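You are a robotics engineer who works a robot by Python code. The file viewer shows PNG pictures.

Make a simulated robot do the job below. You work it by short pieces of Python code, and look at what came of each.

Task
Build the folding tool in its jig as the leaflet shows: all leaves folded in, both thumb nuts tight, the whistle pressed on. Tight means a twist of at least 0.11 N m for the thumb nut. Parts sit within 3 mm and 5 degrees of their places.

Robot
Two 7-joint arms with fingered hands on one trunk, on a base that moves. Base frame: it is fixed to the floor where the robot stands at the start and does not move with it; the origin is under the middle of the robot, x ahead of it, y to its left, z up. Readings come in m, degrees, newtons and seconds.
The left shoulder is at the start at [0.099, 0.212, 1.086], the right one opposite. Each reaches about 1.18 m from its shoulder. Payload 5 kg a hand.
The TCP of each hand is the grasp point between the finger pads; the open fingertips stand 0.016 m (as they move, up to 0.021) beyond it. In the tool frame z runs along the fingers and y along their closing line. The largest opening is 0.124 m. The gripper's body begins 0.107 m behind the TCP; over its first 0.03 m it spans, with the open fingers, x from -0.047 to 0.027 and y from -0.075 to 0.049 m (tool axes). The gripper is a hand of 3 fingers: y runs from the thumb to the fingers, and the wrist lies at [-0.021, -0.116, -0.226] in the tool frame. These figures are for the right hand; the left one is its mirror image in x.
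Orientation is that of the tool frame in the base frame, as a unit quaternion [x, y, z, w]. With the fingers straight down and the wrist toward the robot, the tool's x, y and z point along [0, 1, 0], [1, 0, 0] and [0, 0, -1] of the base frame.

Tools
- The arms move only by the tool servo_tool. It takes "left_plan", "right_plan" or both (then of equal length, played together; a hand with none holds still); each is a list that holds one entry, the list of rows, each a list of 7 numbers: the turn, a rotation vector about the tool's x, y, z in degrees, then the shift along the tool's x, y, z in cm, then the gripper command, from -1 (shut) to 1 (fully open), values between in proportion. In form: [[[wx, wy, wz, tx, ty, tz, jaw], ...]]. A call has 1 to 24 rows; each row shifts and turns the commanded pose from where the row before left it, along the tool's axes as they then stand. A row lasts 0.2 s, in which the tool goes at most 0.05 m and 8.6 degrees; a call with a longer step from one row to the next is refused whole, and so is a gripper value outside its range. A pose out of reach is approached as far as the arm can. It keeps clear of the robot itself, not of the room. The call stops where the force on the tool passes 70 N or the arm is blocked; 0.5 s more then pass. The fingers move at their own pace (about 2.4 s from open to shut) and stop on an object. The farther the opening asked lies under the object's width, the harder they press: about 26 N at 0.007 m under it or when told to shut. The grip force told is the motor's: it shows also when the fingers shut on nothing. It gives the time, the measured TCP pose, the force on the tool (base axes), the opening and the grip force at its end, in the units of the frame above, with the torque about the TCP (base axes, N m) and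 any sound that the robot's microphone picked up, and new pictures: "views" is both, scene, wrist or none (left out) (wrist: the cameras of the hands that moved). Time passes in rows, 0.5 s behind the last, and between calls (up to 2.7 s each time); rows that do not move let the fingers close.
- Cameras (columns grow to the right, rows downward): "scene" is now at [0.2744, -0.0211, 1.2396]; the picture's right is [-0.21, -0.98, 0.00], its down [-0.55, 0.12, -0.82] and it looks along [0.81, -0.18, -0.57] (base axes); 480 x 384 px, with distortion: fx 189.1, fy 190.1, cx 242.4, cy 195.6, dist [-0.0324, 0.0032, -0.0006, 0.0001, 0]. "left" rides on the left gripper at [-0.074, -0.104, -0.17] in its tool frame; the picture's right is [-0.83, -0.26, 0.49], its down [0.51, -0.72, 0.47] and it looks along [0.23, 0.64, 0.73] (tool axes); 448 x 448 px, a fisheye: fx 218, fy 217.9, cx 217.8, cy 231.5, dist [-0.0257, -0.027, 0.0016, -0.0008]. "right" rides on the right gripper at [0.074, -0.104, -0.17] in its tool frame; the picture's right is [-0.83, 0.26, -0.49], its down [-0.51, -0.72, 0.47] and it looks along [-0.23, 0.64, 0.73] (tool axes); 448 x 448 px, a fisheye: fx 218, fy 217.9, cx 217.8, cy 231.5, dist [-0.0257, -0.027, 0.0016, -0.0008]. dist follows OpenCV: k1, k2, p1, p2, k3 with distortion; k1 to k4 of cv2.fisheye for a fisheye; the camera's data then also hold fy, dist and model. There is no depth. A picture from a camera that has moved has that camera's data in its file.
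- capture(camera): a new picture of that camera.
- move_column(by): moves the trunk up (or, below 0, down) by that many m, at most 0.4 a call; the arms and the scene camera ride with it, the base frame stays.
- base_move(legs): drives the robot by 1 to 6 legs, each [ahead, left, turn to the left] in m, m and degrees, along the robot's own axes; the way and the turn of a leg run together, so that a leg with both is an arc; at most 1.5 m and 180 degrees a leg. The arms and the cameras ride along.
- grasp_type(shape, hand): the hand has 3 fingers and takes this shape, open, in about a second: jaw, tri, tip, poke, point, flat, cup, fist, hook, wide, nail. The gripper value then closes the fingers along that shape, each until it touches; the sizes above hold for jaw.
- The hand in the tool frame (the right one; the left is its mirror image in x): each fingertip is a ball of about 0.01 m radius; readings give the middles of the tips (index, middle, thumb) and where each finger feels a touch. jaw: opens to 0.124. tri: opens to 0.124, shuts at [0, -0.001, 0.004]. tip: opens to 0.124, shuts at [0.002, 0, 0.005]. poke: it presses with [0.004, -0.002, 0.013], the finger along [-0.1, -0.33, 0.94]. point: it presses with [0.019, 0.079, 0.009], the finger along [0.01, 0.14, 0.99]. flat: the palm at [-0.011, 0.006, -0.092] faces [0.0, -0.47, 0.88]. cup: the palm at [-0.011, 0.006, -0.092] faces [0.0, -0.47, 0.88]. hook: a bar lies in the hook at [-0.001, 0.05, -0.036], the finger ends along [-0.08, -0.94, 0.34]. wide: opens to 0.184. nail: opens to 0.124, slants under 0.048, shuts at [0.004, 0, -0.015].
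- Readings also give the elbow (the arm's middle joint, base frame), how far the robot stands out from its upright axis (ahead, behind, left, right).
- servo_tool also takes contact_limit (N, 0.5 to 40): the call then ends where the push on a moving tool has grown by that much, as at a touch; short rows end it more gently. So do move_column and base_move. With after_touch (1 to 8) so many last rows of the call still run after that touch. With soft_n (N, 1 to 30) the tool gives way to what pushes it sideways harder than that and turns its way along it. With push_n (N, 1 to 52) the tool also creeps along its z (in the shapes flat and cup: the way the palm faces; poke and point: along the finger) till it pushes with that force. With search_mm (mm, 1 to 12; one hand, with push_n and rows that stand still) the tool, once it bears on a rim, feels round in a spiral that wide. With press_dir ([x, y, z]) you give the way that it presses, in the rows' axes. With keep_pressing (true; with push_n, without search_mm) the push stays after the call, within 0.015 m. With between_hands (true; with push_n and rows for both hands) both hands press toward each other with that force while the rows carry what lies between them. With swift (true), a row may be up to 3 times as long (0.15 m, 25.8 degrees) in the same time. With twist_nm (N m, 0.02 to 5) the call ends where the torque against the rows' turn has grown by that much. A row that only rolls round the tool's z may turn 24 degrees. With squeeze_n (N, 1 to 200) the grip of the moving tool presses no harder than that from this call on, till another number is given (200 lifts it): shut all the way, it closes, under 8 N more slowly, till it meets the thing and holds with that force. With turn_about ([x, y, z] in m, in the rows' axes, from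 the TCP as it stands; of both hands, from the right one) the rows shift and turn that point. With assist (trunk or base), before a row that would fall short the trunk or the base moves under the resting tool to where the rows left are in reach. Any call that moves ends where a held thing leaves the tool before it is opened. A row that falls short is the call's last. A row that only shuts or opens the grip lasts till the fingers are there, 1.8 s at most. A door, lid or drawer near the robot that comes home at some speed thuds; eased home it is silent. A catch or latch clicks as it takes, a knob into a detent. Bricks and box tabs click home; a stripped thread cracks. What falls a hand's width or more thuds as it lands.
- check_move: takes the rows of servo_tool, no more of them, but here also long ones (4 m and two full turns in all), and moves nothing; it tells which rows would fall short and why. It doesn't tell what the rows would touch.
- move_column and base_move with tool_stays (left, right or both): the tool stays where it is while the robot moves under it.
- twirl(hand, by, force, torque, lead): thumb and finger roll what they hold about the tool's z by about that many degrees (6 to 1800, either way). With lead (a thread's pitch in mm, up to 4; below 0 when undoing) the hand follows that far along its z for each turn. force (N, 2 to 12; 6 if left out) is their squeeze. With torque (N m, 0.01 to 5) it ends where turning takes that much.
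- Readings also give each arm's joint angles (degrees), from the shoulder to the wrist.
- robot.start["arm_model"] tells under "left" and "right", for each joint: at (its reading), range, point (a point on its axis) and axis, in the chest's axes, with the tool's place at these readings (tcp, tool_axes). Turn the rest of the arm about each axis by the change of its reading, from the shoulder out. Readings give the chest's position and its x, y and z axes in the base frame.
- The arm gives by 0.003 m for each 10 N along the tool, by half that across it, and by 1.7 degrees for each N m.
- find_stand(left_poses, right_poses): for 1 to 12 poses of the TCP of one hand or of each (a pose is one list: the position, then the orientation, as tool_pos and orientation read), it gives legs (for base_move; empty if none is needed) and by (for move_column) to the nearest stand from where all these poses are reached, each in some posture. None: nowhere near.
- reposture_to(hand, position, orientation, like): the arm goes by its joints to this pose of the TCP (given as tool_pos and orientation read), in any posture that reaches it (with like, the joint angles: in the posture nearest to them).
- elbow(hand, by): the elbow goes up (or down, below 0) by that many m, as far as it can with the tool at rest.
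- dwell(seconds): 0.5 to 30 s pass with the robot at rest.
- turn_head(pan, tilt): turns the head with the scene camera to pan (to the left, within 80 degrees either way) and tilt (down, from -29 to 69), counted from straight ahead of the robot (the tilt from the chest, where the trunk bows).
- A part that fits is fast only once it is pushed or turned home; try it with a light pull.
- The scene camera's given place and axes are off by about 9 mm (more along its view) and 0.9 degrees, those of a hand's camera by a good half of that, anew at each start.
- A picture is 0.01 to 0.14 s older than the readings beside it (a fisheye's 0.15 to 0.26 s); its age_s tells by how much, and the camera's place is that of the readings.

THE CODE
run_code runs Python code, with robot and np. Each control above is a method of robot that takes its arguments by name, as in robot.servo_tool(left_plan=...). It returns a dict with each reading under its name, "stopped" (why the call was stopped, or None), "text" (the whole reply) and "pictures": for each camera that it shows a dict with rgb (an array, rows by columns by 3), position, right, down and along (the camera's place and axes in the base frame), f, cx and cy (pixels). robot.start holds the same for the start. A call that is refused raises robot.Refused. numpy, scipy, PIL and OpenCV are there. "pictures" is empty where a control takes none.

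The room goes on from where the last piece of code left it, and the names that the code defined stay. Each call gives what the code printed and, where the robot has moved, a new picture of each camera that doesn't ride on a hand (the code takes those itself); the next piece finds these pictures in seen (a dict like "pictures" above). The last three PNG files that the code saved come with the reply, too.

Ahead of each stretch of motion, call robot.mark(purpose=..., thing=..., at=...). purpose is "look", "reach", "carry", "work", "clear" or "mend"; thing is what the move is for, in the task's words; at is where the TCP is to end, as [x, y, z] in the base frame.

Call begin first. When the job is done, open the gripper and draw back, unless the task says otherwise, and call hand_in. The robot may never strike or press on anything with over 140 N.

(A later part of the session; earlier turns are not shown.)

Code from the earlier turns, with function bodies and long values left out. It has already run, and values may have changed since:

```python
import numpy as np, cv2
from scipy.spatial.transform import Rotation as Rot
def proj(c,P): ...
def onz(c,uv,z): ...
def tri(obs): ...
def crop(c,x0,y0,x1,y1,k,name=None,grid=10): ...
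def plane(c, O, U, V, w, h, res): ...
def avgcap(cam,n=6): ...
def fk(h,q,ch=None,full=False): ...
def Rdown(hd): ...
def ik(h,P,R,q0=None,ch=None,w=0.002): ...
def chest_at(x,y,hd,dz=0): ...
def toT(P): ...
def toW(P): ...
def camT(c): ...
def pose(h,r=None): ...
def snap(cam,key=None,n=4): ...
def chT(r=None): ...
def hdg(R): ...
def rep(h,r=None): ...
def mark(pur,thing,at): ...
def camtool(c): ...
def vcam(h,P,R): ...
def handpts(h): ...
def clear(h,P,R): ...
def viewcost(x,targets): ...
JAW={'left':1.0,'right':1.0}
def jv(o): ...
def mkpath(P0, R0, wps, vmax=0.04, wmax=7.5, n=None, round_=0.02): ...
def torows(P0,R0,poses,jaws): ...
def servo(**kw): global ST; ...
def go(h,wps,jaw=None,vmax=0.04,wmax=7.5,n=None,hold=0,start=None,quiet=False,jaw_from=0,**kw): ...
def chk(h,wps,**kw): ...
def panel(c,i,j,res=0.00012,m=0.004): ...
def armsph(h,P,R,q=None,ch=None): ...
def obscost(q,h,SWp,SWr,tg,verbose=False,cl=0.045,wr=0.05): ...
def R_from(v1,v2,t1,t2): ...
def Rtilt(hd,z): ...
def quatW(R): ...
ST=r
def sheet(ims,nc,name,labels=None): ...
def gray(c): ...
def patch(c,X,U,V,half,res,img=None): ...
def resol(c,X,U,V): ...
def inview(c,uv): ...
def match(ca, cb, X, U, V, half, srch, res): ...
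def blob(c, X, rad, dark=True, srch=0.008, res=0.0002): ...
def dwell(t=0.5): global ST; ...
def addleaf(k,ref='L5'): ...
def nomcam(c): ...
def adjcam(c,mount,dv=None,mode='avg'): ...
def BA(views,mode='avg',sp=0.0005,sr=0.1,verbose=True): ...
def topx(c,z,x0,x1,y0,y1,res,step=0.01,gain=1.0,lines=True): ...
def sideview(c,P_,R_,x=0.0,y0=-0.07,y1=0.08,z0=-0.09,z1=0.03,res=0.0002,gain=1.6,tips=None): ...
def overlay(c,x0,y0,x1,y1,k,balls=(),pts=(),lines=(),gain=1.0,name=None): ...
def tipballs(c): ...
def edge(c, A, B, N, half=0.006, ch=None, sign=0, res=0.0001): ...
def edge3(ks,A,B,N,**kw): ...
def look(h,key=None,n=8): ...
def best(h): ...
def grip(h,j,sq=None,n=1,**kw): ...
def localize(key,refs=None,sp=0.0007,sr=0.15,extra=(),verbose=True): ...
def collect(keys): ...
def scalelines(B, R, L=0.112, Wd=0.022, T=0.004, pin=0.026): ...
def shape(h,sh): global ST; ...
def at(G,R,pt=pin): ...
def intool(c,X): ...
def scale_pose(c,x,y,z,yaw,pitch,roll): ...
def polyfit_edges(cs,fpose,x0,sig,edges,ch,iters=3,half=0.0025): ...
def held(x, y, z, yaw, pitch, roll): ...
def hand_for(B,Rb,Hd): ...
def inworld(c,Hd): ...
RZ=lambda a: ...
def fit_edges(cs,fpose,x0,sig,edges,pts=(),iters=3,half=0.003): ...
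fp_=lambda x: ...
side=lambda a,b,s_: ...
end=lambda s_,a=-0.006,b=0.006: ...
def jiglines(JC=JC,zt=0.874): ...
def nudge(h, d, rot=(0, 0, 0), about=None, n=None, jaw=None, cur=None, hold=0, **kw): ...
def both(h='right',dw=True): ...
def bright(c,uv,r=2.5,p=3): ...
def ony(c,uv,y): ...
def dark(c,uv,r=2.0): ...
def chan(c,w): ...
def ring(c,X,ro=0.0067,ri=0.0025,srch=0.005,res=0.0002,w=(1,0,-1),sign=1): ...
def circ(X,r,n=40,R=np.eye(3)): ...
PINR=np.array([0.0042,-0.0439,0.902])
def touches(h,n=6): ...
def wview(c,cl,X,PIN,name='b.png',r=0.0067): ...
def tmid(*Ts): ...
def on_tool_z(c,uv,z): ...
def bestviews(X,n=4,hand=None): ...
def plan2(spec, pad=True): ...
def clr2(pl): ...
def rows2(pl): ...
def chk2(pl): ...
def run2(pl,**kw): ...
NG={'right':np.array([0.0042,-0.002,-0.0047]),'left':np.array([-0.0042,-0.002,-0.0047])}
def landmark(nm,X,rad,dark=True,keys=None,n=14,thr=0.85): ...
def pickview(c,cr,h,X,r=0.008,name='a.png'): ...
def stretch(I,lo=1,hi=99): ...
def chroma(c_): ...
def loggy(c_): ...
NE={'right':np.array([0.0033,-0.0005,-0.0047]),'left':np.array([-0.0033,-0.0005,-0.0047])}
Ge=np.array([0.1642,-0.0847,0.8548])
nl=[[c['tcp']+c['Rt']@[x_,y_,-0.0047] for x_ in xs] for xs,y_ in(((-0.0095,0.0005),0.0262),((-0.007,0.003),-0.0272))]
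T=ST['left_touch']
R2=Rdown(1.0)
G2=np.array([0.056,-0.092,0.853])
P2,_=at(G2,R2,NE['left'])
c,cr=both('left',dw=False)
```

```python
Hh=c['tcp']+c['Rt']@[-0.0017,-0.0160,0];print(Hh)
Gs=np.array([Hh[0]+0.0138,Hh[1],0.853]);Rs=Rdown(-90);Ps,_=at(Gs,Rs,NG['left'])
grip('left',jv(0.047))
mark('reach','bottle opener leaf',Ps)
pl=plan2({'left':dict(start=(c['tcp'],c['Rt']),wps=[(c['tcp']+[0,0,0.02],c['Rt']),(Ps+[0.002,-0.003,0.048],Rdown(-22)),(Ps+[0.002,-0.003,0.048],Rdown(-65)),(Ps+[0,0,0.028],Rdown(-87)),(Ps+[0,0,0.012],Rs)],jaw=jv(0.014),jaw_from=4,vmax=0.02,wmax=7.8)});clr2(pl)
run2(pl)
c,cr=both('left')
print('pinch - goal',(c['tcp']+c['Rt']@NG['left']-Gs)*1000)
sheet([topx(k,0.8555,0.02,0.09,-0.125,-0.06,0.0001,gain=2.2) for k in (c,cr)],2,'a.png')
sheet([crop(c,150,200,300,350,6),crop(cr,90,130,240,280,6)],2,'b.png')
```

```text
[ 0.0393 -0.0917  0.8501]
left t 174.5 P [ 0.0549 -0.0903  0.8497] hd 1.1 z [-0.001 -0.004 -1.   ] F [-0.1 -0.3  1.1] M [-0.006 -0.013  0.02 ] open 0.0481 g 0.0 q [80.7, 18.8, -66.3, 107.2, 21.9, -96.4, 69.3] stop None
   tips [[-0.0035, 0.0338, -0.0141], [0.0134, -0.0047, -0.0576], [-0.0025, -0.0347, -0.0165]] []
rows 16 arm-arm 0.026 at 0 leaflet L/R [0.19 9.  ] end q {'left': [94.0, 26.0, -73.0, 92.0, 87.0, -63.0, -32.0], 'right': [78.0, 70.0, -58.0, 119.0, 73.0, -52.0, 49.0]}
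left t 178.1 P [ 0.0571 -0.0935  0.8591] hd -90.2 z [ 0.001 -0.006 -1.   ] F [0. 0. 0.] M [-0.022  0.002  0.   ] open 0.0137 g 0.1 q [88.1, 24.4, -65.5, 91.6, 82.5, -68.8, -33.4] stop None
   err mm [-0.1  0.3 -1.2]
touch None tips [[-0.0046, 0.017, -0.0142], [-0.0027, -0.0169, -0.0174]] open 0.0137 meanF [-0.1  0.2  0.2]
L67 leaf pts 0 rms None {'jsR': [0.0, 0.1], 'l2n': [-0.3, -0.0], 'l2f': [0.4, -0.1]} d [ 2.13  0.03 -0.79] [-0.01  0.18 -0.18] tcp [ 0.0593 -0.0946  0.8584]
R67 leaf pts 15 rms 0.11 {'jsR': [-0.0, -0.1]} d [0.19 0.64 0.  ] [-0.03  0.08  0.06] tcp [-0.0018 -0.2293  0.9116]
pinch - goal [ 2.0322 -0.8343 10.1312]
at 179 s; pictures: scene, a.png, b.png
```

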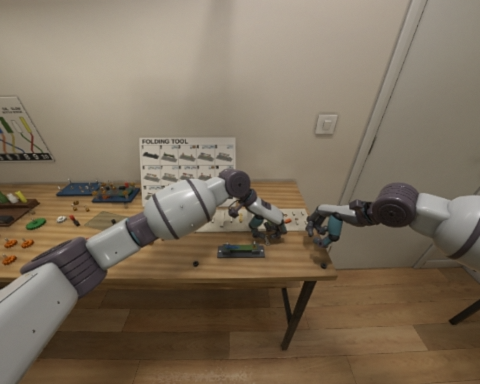

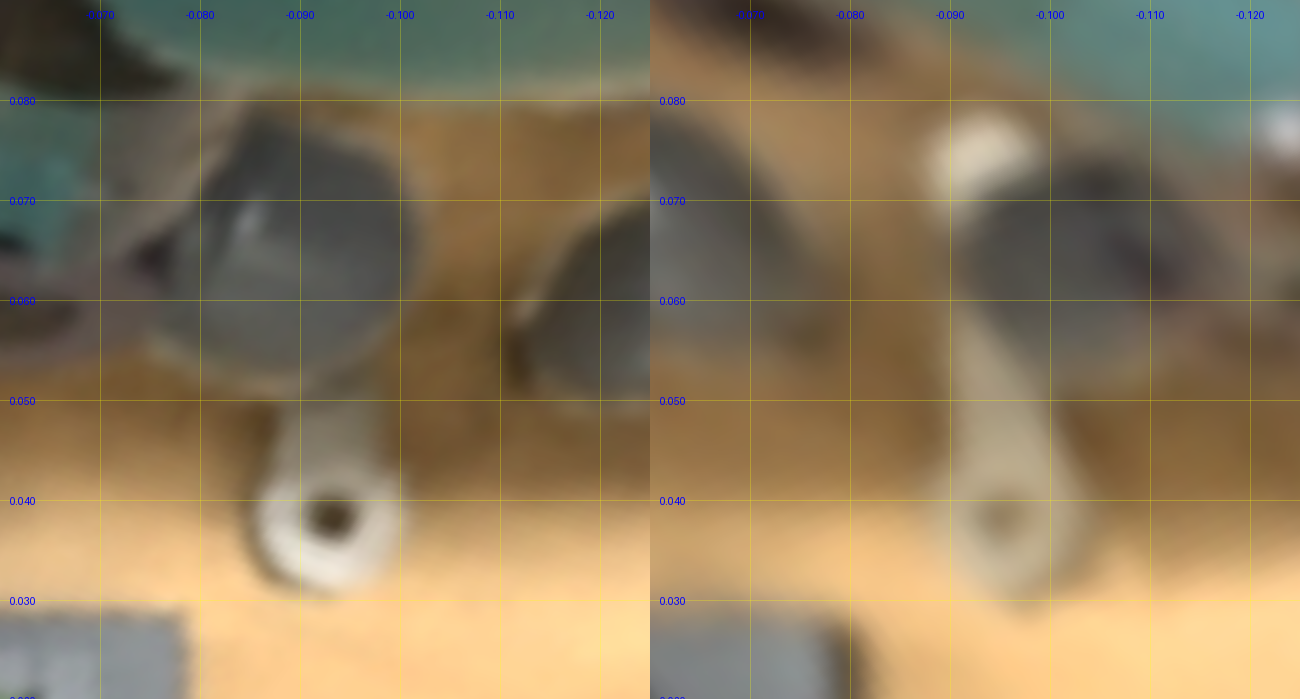

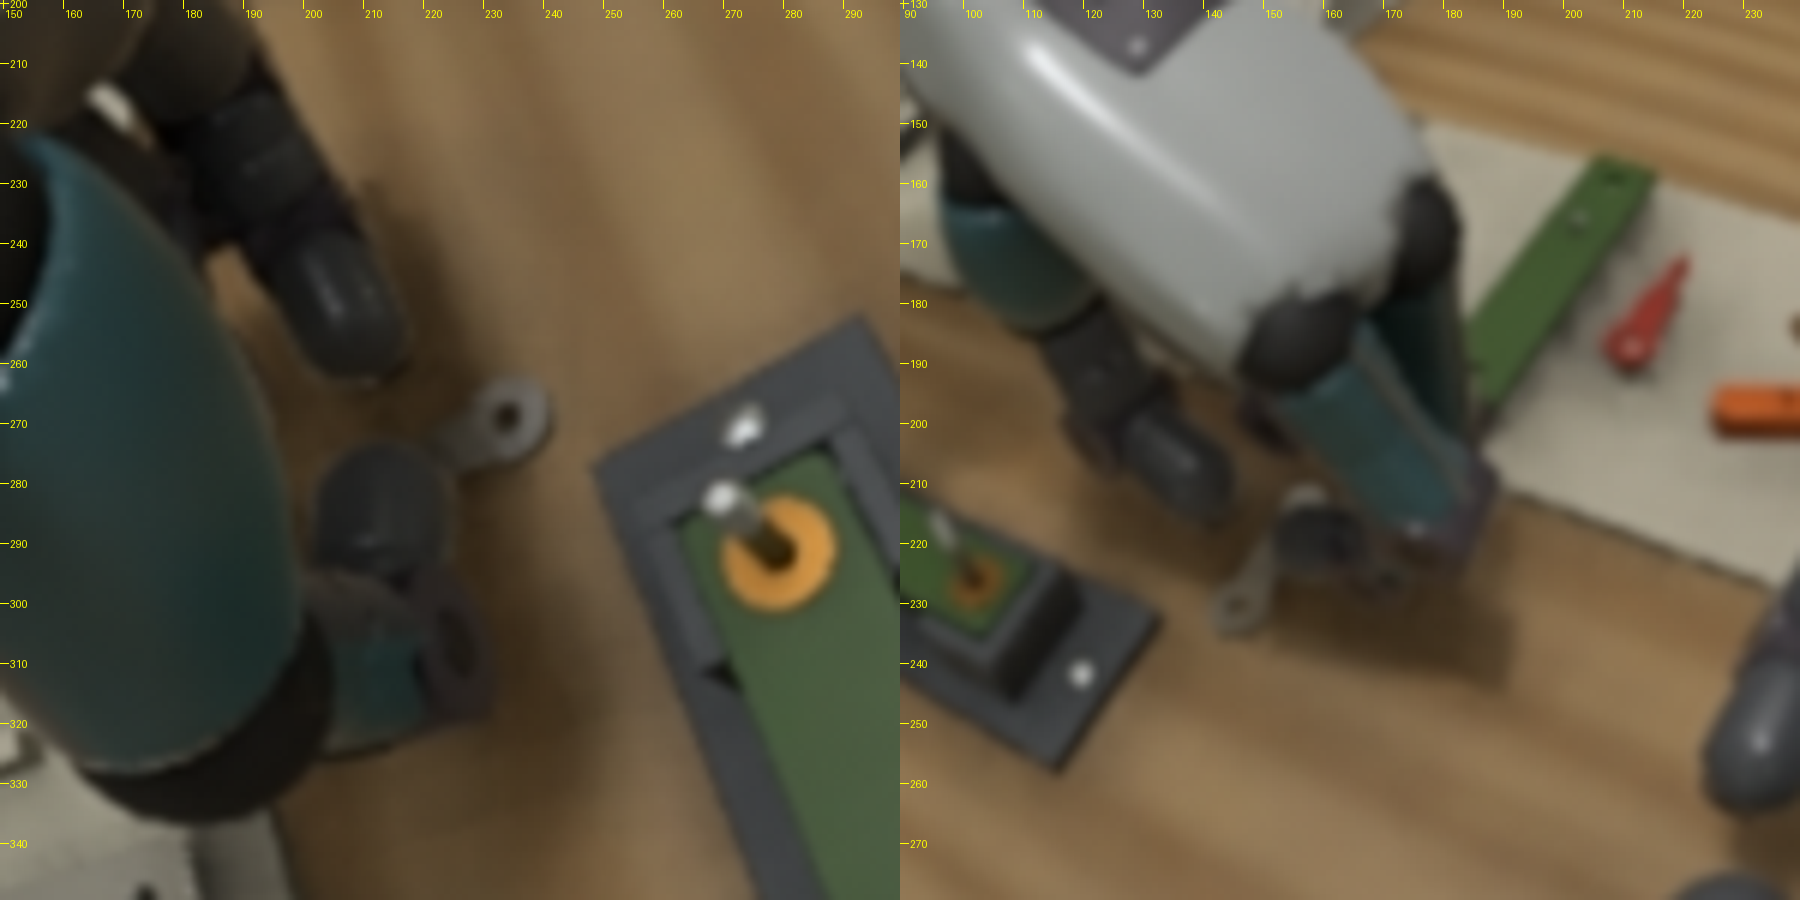

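```python
nudge('left',[-0.0020,-0.0009,-0.0075],n=3)
servo(left_plan=[[[0,0,0,0,0,0,JAW['left']]]*4],push_n=3);rep('left');print(ST['left_touch'])
grip('left',-1,5,push_n=3);T=ST['left_touch']
if T and T[0] and T[2]:
    mark('carry','bottle opener leaf',[0.0042,-0.026,0.905])
    nudge('left',[0,0,0.016],n=2)
c,cr=both('left')
print(c['tcp']+c['Rt']@NG['left'])
sheet([crop(loggy(c),180,240,260,320,11),crop(loggy(cr),110,170,190,250,11)],2,'b.png')
```

```text
left t 179.7 P [ 0.0548 -0.0961  0.8507] hd -90.2 z [ 0.005 -0.003 -1.   ] F [ 0.1  0.1 -0.3] M [ 0.036  0.046 -0.02 ] open 0.0137 g 0.0 q [87.6, 24.4, -65.7, 91.8, 82.0, -68.3, -33.3] stop None
left t 180.7 P [ 0.0556 -0.0944  0.8467] hd -90.2 z [ 0.005 -0.003 -1.   ] F [ 0.3  0.6 -0.6] M [-0.03   0.021  0.02 ] open 0.0137 g 0.1 q [87.3, 24.4, -65.8, 91.6, 81.8, -68.1, -33.5] stop None
Traceback (most recent call last):
  File "code103", line 2, in <module>
    servo(left_plan=[[[0,0,0,0,0,0,JAW['left']]]*4],push_n=3);rep('left');print(ST['left_touch'])
                                                                                ~~^^^^^^^^^^^^^^
KeyError: 'left_touch'
at 181 s; pictures: scene
```

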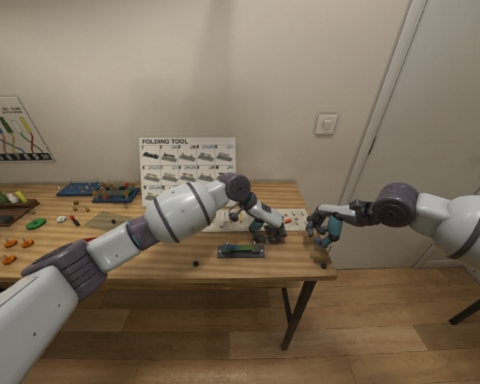

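```python
servo(left_plan=[[[0,0,0,0,0,0,JAW['left']]]*3],push_n=3);rep('left');print(ST.get('left_touch'))
c,cr=both('left',dw=False)
print(c['tcp']+c['Rt']@NG['left'])
sheet([crop(loggy(c),180,240,260,320,11),crop(loggy(cr),110,170,190,250,11)],2,'b.png')
```

```text
left t 181.5 P [ 0.0554 -0.0953  0.8442] hd -90.1 z [ 0.003 -0.006 -1.   ] F [-0.3 -0.3  3.3] M [-0.059  0.041 -0.04 ] open 0.0142 g 0.1 q [87.1, 24.3, -65.8, 91.5, 81.8, -67.9, -33.7] stop None
[[-0.0104, 0.0106, -0.005], None, None]
touch [[-0.0104, 0.0106, -0.005], None, None] tips [[-0.0046, 0.0171, -0.0155], [-0.0027, -0.0169, -0.0174]] open 0.0142 meanF [ 0.6 -0.5  1.4]
L68 leaf pts 0 rms None {'jsR': [0.0, 0.2], 'l2n': [-0.1, -0.1]} d [ 1.92  0.28 -0.03] [ 0.03 -0.08 -0.3 ] tcp [ 0.057  -0.0955  0.8448]
R68 leaf pts 16 rms 0.11 {'jsR': [-0.0, -0.2], 'l2f': [0.1, 0.2]} d [ 0.27  0.62 -0.08] [-0.04  0.09  0.06] tcp [-0.0019 -0.2294  0.9117]
[ 0.0528 -0.0935  0.8494]
at 182 s; pictures: scene, b.png
```

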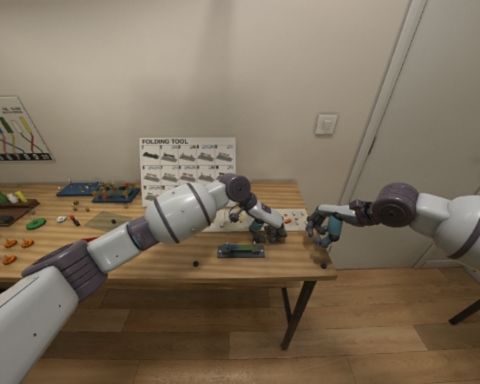

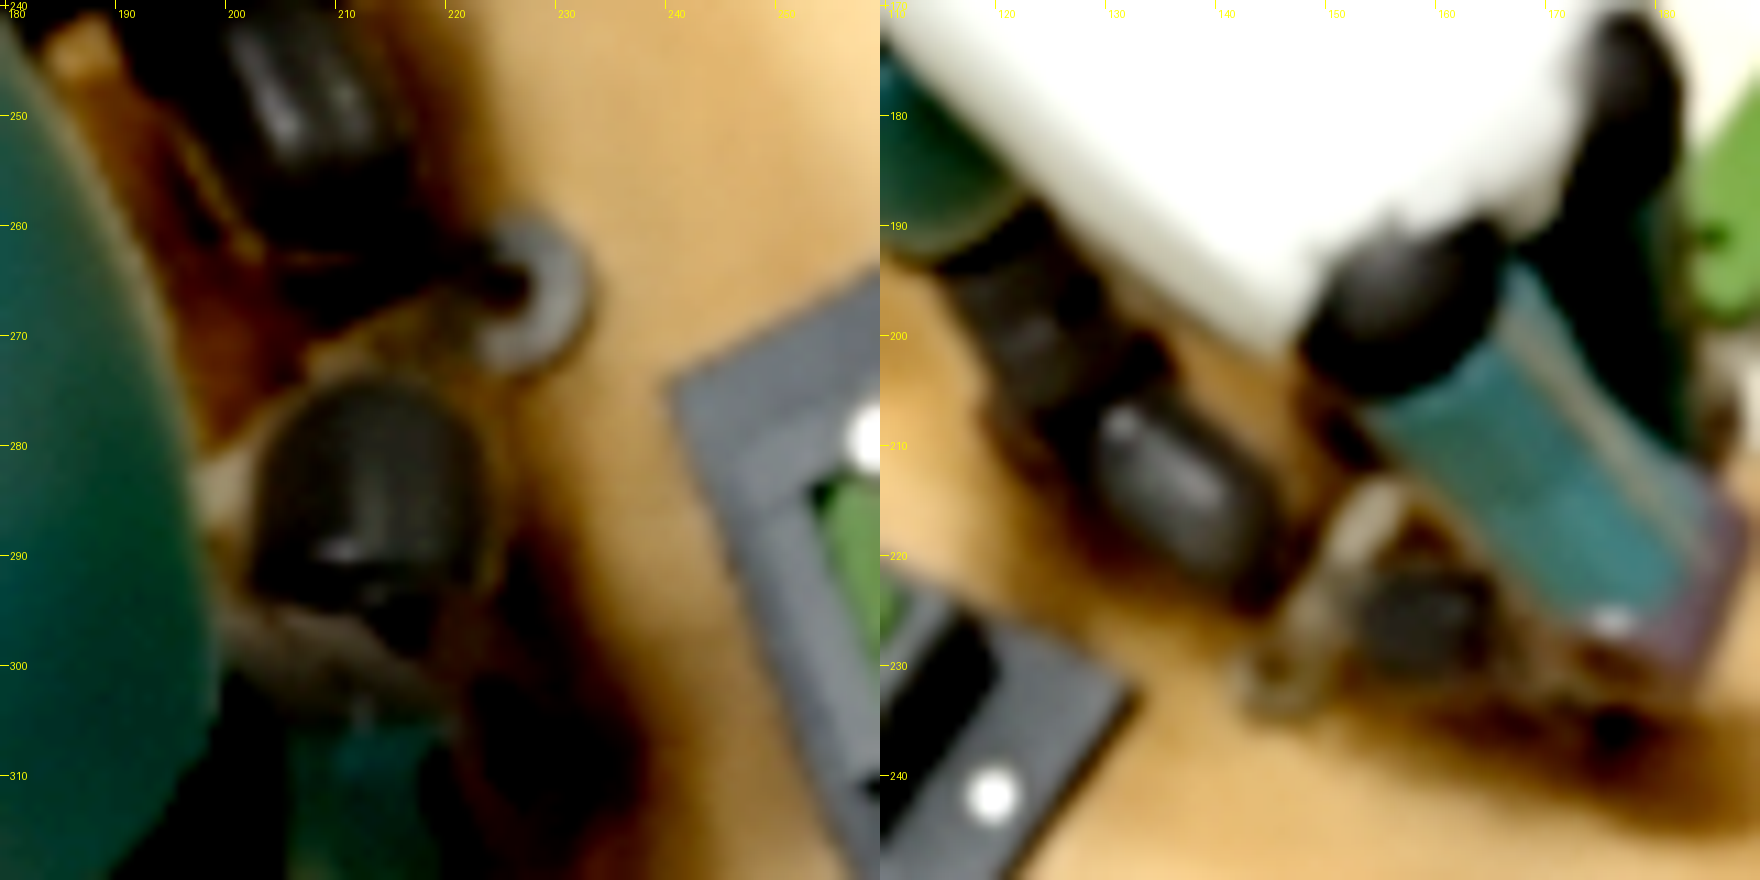

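```python
grip('left',-1,5,push_n=3);T=ST.get('left_touch')
if T and T[0] and T[2]:
    mark('carry','bottle opener leaf',[0.0042,-0.026,0.905])
    nudge('left',[0,0,0.018],n=3)
c,cr=both('left')
print(c['tcp']+c['Rt']@NG['left'])
sheet([overlay(c,180,240,260,320,11,gain=2.2),overlay(cr,110,170,190,250,11,gain=2.2)],2,'b.png')
```

```text
left t 182.8 P [ 0.0542 -0.095   0.8446] hd -90.1 z [ 0.003 -0.004 -1.   ] F [ 0.4 -1.5  2.1] M [-0.006 -0.013  0.01 ] open 0.0046 g 5.3 q [87.1, 24.4, -65.8, 91.5, 81.8, -68.0, -33.6] stop None
   tips [[-0.0055, 0.0121, -0.0153], [0.0135, -0.0058, -0.0622], [-0.0028, -0.0142, -0.0166]] ['left_touch: [[-0.0043, 0.0048, -0.0064], -, [0.0012, -0.0061, -0.0056]]']
left t 183.8 P [ 0.0545 -0.0944  0.8619] hd -90.1 z [ 0.003 -0.004 -1.   ] F [-0.   0.1 -0.2] M [ 0.004 -0.009  0.03 ] open 0.0034 g 5.2 q [88.0, 24.5, -65.2, 92.3, 82.2, -69.1, -32.8] stop None
touch [[-0.0002, 0.0054, -0.006], None, [0.0031, -0.0042, -0.0063]] tips [[-0.0065, 0.0121, -0.0148], [-0.0022, -0.0124, -0.0161]] open 0.0034 meanF [ 0.1  0.4 -0.3]
L69 leaf pts 0 rms None {'jsR': [-0.0, 0.2], 'l2n': [-0.0, -0.1]} d [ 2.21  0.22 -0.38] [ 0.   -0.03 -0.14] tcp [ 0.0569 -0.0946  0.8616]
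R69 leaf pts 14 rms 0.09 {'jsR': [-0.0, -0.1]} d [ 0.27  0.66 -0.02] [-0.03  0.09  0.06] tcp [-0.0018 -0.2293  0.9116]
[ 0.0527 -0.0926  0.8663]
at 184 s; pictures: scene, b.png
```

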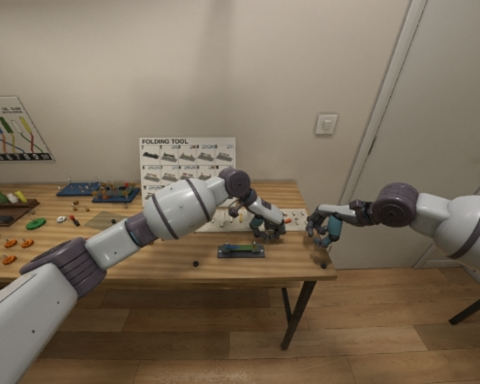

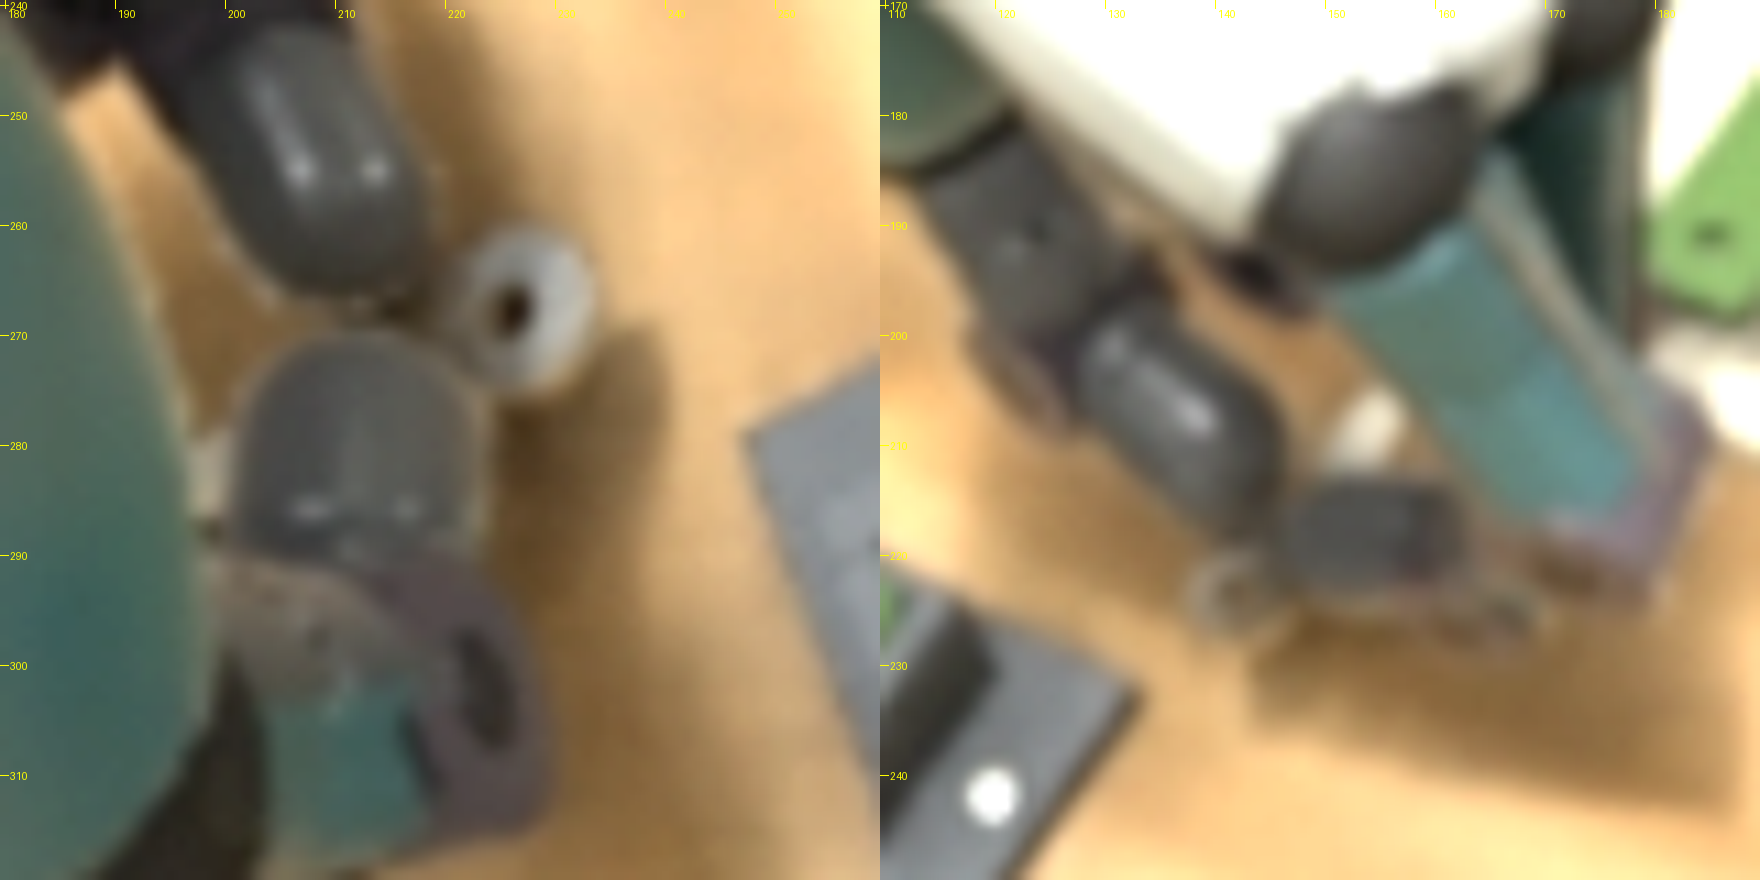

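```python
Xh,res=tri([(c,(226.2,267.8)),(cr,(142.4,223.6))]);print(Xh,res,intool(c,Xh))
for z in(-0.0055,-0.0065,-0.0075): print(z,on_tool_z(c,(226.2,267.8),z))
def opener_outline():
    t=np.radians(np.linspace(41,319,25));hd=np.c_[0.008*np.cos(t),0.008*np.sin(t)]
    pts=[(0.006,-0.00525),(0.0205,-0.00525),(0.0205,-0.002),(0.0335,0.0),(0.032,-0.0055),(0.036,-0.007),(0.039,-0.004),(0.041,0.001),(0.038,0.0055),(0.006,0.00525)]
    return np.c_[np.vstack([hd,pts]),np.zeros(len(hd)+len(pts))]
OPN=opener_outline()
def leafR(yaw,pitch=0,roll=0): return Rot.from_euler('ZYX',[yaw,pitch,roll],degrees=True).as_matrix()
def showleaf(cs,X,Rl,out,boxes,th=0.003,k=11,name='a.png',gain=2.0):
    ims=[]
    for cc,b in zip(cs,boxes):
        ims.append(overlay(cc,*b,k,lines=[X+(out+[0,0,th/2])@Rl.T,X+(out-[0,0,th/2])@Rl.T,circ(X,0.0024,R=Rl)],gain=gain))
    sheet(ims,2,name)
showleaf((c,cr),Xh,leafR(-5,0),OPN,[(180,240,260,320),(110,170,190,250)])
```

```text
[ 0.0396 -0.0923  0.869 ] [array([-0.1,  0. ]), array([-0. ,  0.1])] [-0.0173 -0.0022 -0.0075]
-0.0055 [-0.0167 -0.001  -0.0055]
-0.0065 [-0.0171 -0.0016 -0.0065]
-0.0075 [-0.0174 -0.0023 -0.0075]
at 184 s; pictures: a.png
```

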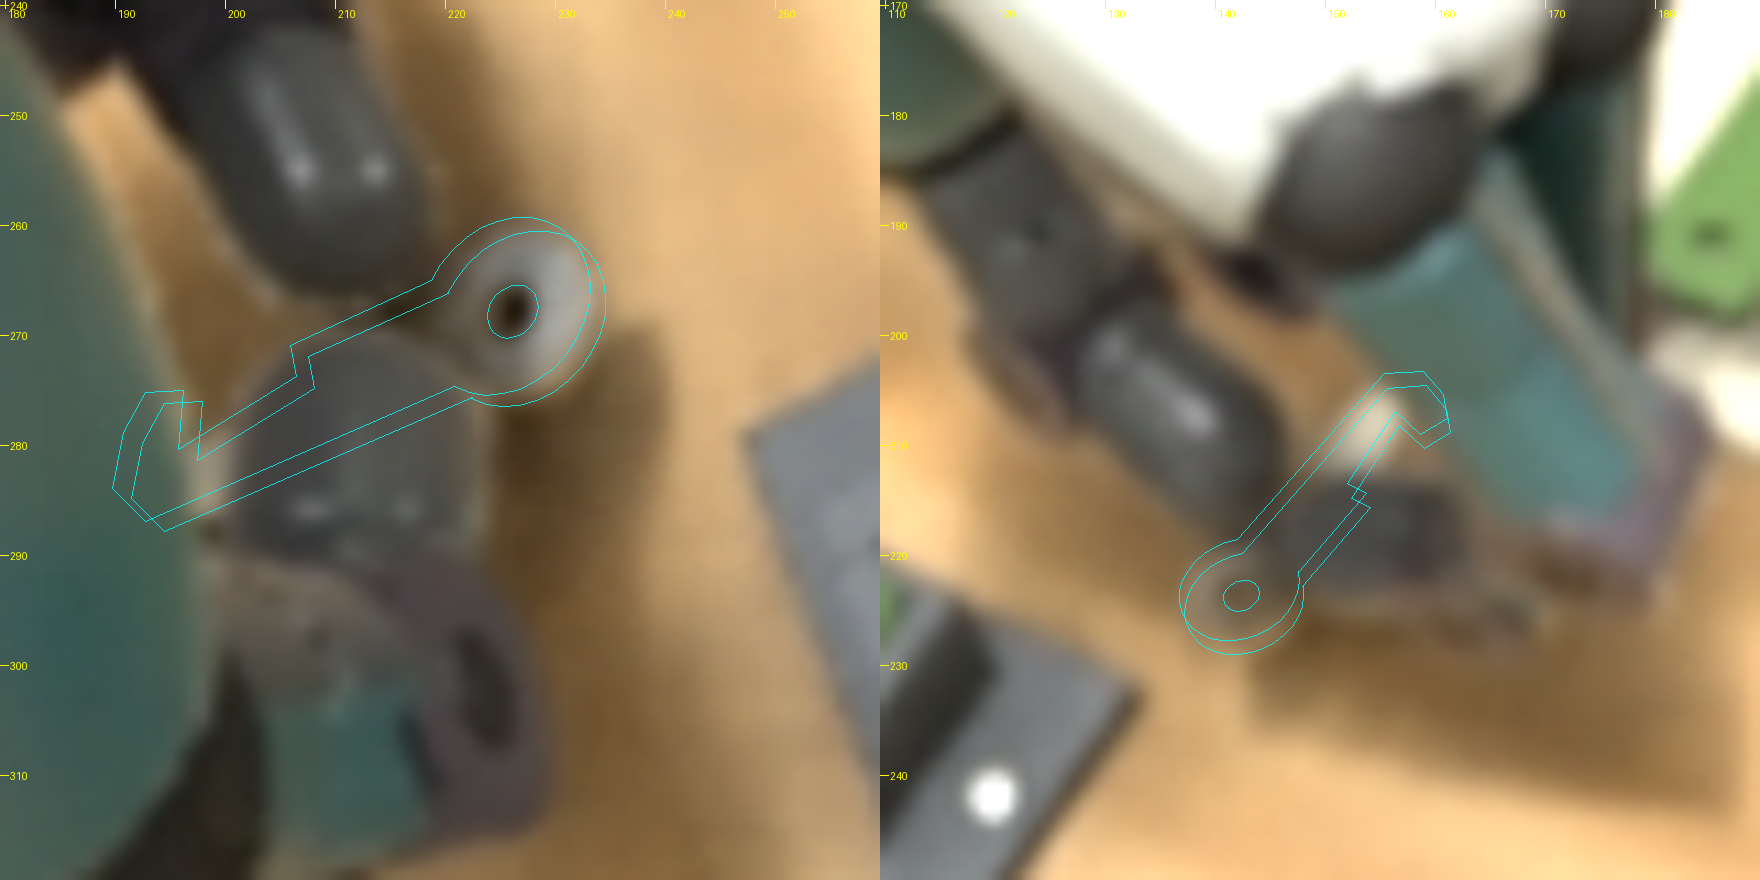

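```python
ho=np.array([-0.0173,-0.0022,-0.0073]);Ro=c['Rt'].T@leafR(-5.5)
Rp=leafR(90)@Ro.T;Pp,_=at(PINR+[0,0,0.0045],Rp,ho);print(Pp,hdg(Rp),Rp[:,2])
mark('carry','bottle opener leaf',Pp-[0,0,0.027])
pl=plan2({'left':dict(start=(c['tcp'],c['Rt']),wps=[(c['tcp']+[-0.002,0.002,0.035],Rdown(-80)),(np.array([0.03,-0.06,0.917]),Rdown(-40)),(Pp+[0.002,-0.003,0.009],Rdown(-2)),(Pp,Rp)],vmax=0.02)});clr2(pl)
run2(pl)
c,cr=both('left')
def pinview(c,co,X,Rl,out,PIN,name='b.png',th=0.003,gain=2):
    u=proj(c,PIN).astype(int);v=proj(co,PIN).astype(int);L=[X+(out+[0,0,th/2])@Rl.T,circ(X+Rl@[0,0,th/2],0.0024,R=Rl),circ(X-Rl@[0,0,th/2],0.0024,R=Rl),[PIN,PIN-[0,0,0.026]]]
    sheet([overlay(c,u[0]-24,u[1]-20,u[0]+24,u[1]+20,17,lines=ll,gain=gain) for ll in(L,[])]+[overlay(co,v[0]-20,v[1]-17,v[0]+20,v[1]+17,20,lines=ll,gain=gain) for ll in(L,[])],2,name)
X=c['tcp']+c['Rt']@ho;print('hole-pin',(X-PINR)*1000)
pinview(c,cr,X,c['Rt']@Ro,OPN,PINR)
```

```text
[ 0.0049 -0.0264  0.8993] 5.20906953829737 [ 0.0053  0.0053 -1.    ]
rows 16 arm-arm 0.038 at 0 leaflet L/R [0.197 9.   ] end q {'left': [116.0, 30.0, -102.0, 120.0, 45.0, -86.0, 101.0], 'right': [78.0, 70.0, -58.0, 119.0, 73.0, -52.0, 49.0]}
left t 188.0 P [ 0.0026 -0.0266  0.9004] hd 5.7 z [-0.002  0.013 -1.   ] F [-1.1  0.8  0.4] M [-0.03  -0.033  0.01 ] open 0.0034 g 4.5 q [82.3, 25.7, -65.1, 120.0, 25.9, -106.1, 75.1] stop None
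   err mm [-2.2 -0.2  1.1]
touch [[0.0007, 0.005, -0.0058], None, [0.0024, -0.0054, -0.0058]] tips [[-0.0065, 0.0121, -0.0148], [-0.0022, -0.0124, -0.0161]] open 0.0034 meanF [ 0.2 -0.2  0.2]
L70 leaf pts 40 rms 0.23 {'jsR': [-0.4, -0.0], 'l2n': [0.0, -0.0]} d [0.7  2.07 0.33] [-0.04 -0.03  0.  ] tcp [ 0.0032 -0.0254  0.8997]
R70 leaf pts 19 rms 0.13 {'jsR': [-0.1, -0.1], 'l2n': [0.0, -0.1], 'l2f': [0.2, 0.2]} d [0.02 0.77 0.12] [-0.07  0.05  0.03] tcp [-0.002  -0.2292  0.9117]
hole-pin [-1.4739  1.0125  4.753 ]
at 188 s; pictures: scene, b.png
```

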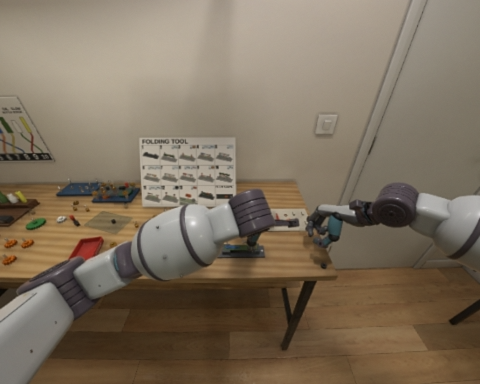

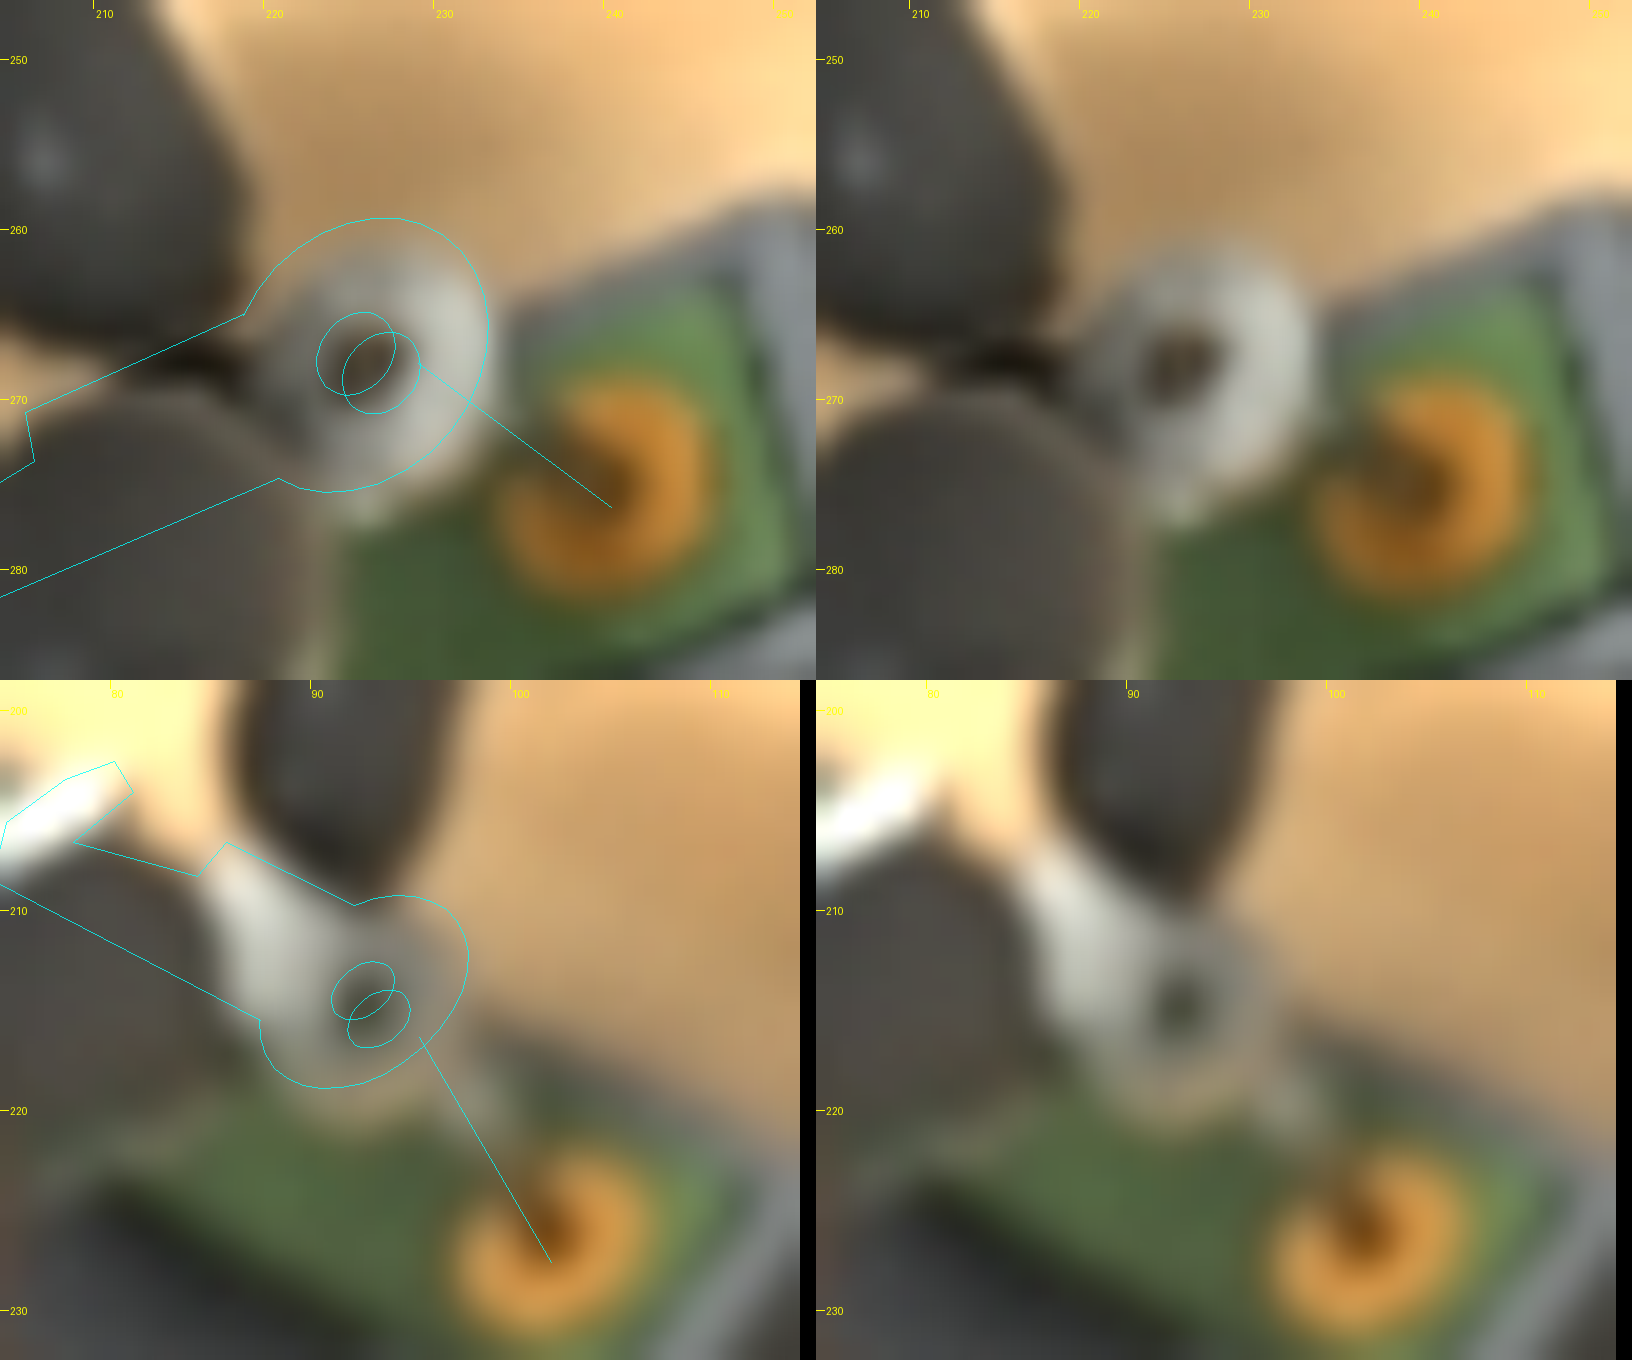

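```python
PINR=np.array([0.0044,-0.0439,0.902])
d=PINR+[0,0,0.0035]-X
nudge('left',d,n=3)
c,cr=both('left')
X=c['tcp']+c['Rt']@ho;print('hole-pin',(X-PINR)*1000)
pinview(c,cr,X,c['Rt']@Ro,OPN,PINR)
```

```text
left t 189.5 P [ 0.0041 -0.0287  0.8992] hd 5.7 z [-0.002  0.013 -1.   ] F [ 0.6 -0.6 -0.3] M [-0.007  0.019 -0.03 ] open 0.004 g 5.2 q [82.3, 25.4, -65.1, 119.6, 25.8, -106.0, 74.9] stop None
touch [[-0.0001, 0.0049, -0.0058], None, [0.0005, -0.005, -0.0064]] tips [[-0.0065, 0.0121, -0.0148], [-0.0045, -0.0132, -0.0164]] open 0.004 meanF [-0.2 -0.3 -0. ]
L71 leaf pts 39 rms 0.11 {'jsR': [-0.1, -0.1], 'nutL': [-0.1, -0.1], 'l2n': [-0.0, 0.0]} d [0.59 1.08 0.54] [0.04 0.08 0.04] tcp [ 0.005  -0.0272  0.8997]
R71 leaf pts 17 rms 0.1 {'jsR': [-0.1, -0.1], 'l2n': [0.1, -0.2], 'l2f': [0.3, 0.2]} d [0.12 0.47 0.12] [-0.08  0.07  0.05] tcp [-0.0019 -0.2294  0.9118]
hole-pin [ 0.1581 -0.8287  4.8054]
at 190 s; pictures: scene, b.png
```

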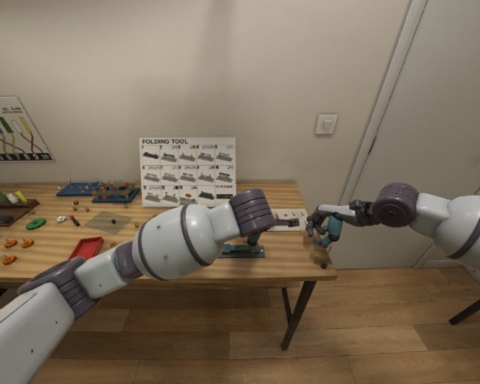

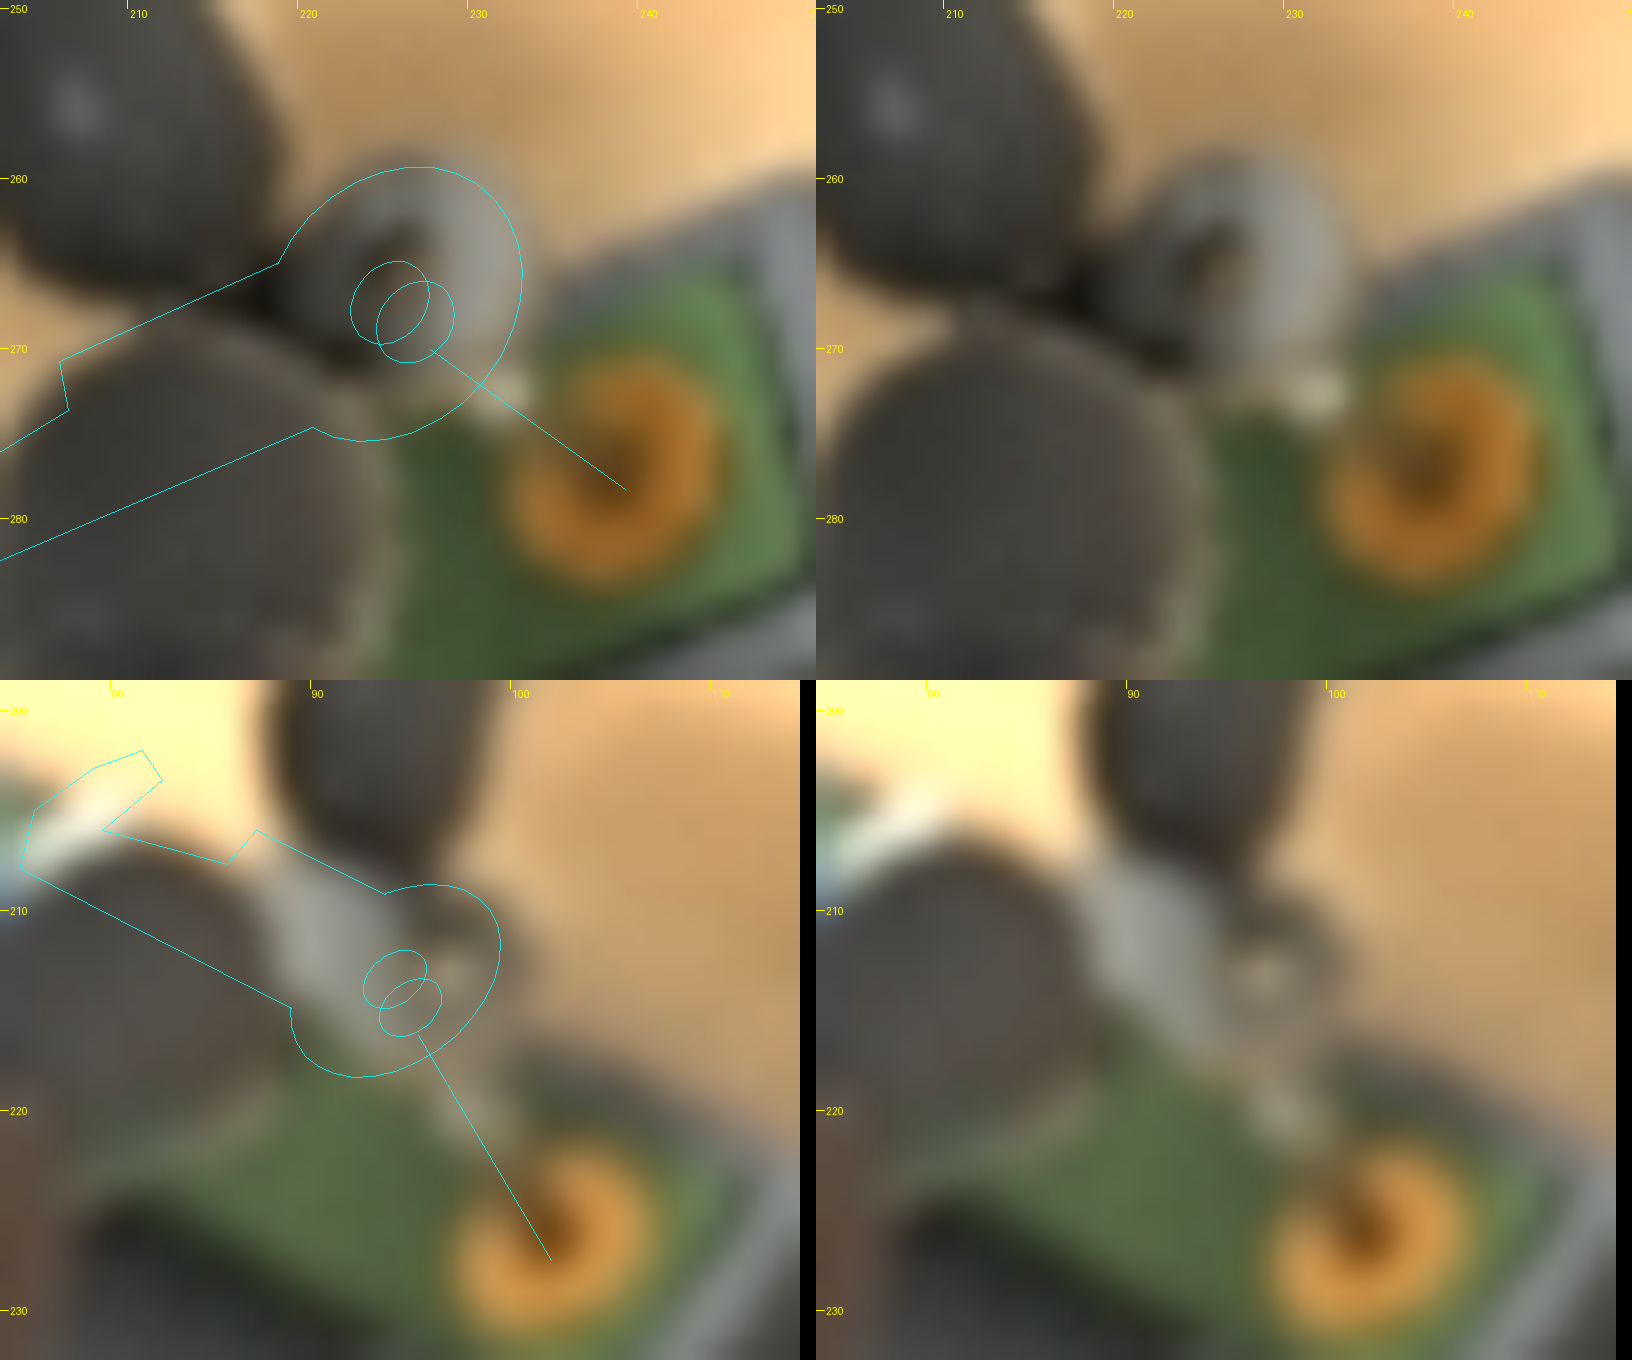

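```python
Xh,res=tri([(c,(225.5,265.4)),(cr,(97.1,213.1))]);print(Xh,res,intool(c,Xh),(Xh-PINR)*1000)
ims=[]
for yw,pt in((95,0),(98,0)):
    Rl=leafR(yw,pt)
    for cc,b in((c,(188,250,243,295)),(cr,(68,192,112,228))):
        ims.append(overlay(cc,*b,16 if cc is c else 20,lines=[Xh+(OPN+[0,0,0.0015])@Rl.T,Xh+(OPN-[0,0,0.0015])@Rl.T,circ(Xh,0.0024)] if yw==98 else [],gain=1.8))
sheet(ims,2,'a.png')
```

```text
[ 0.0095 -0.0431  0.9028] [array([0.1, 0.2]), array([ 0. , -0.1])] [-0.0162  0.0029 -0.0032] [5.1068 0.8472 0.7647]
at 190 s; pictures: a.png
```

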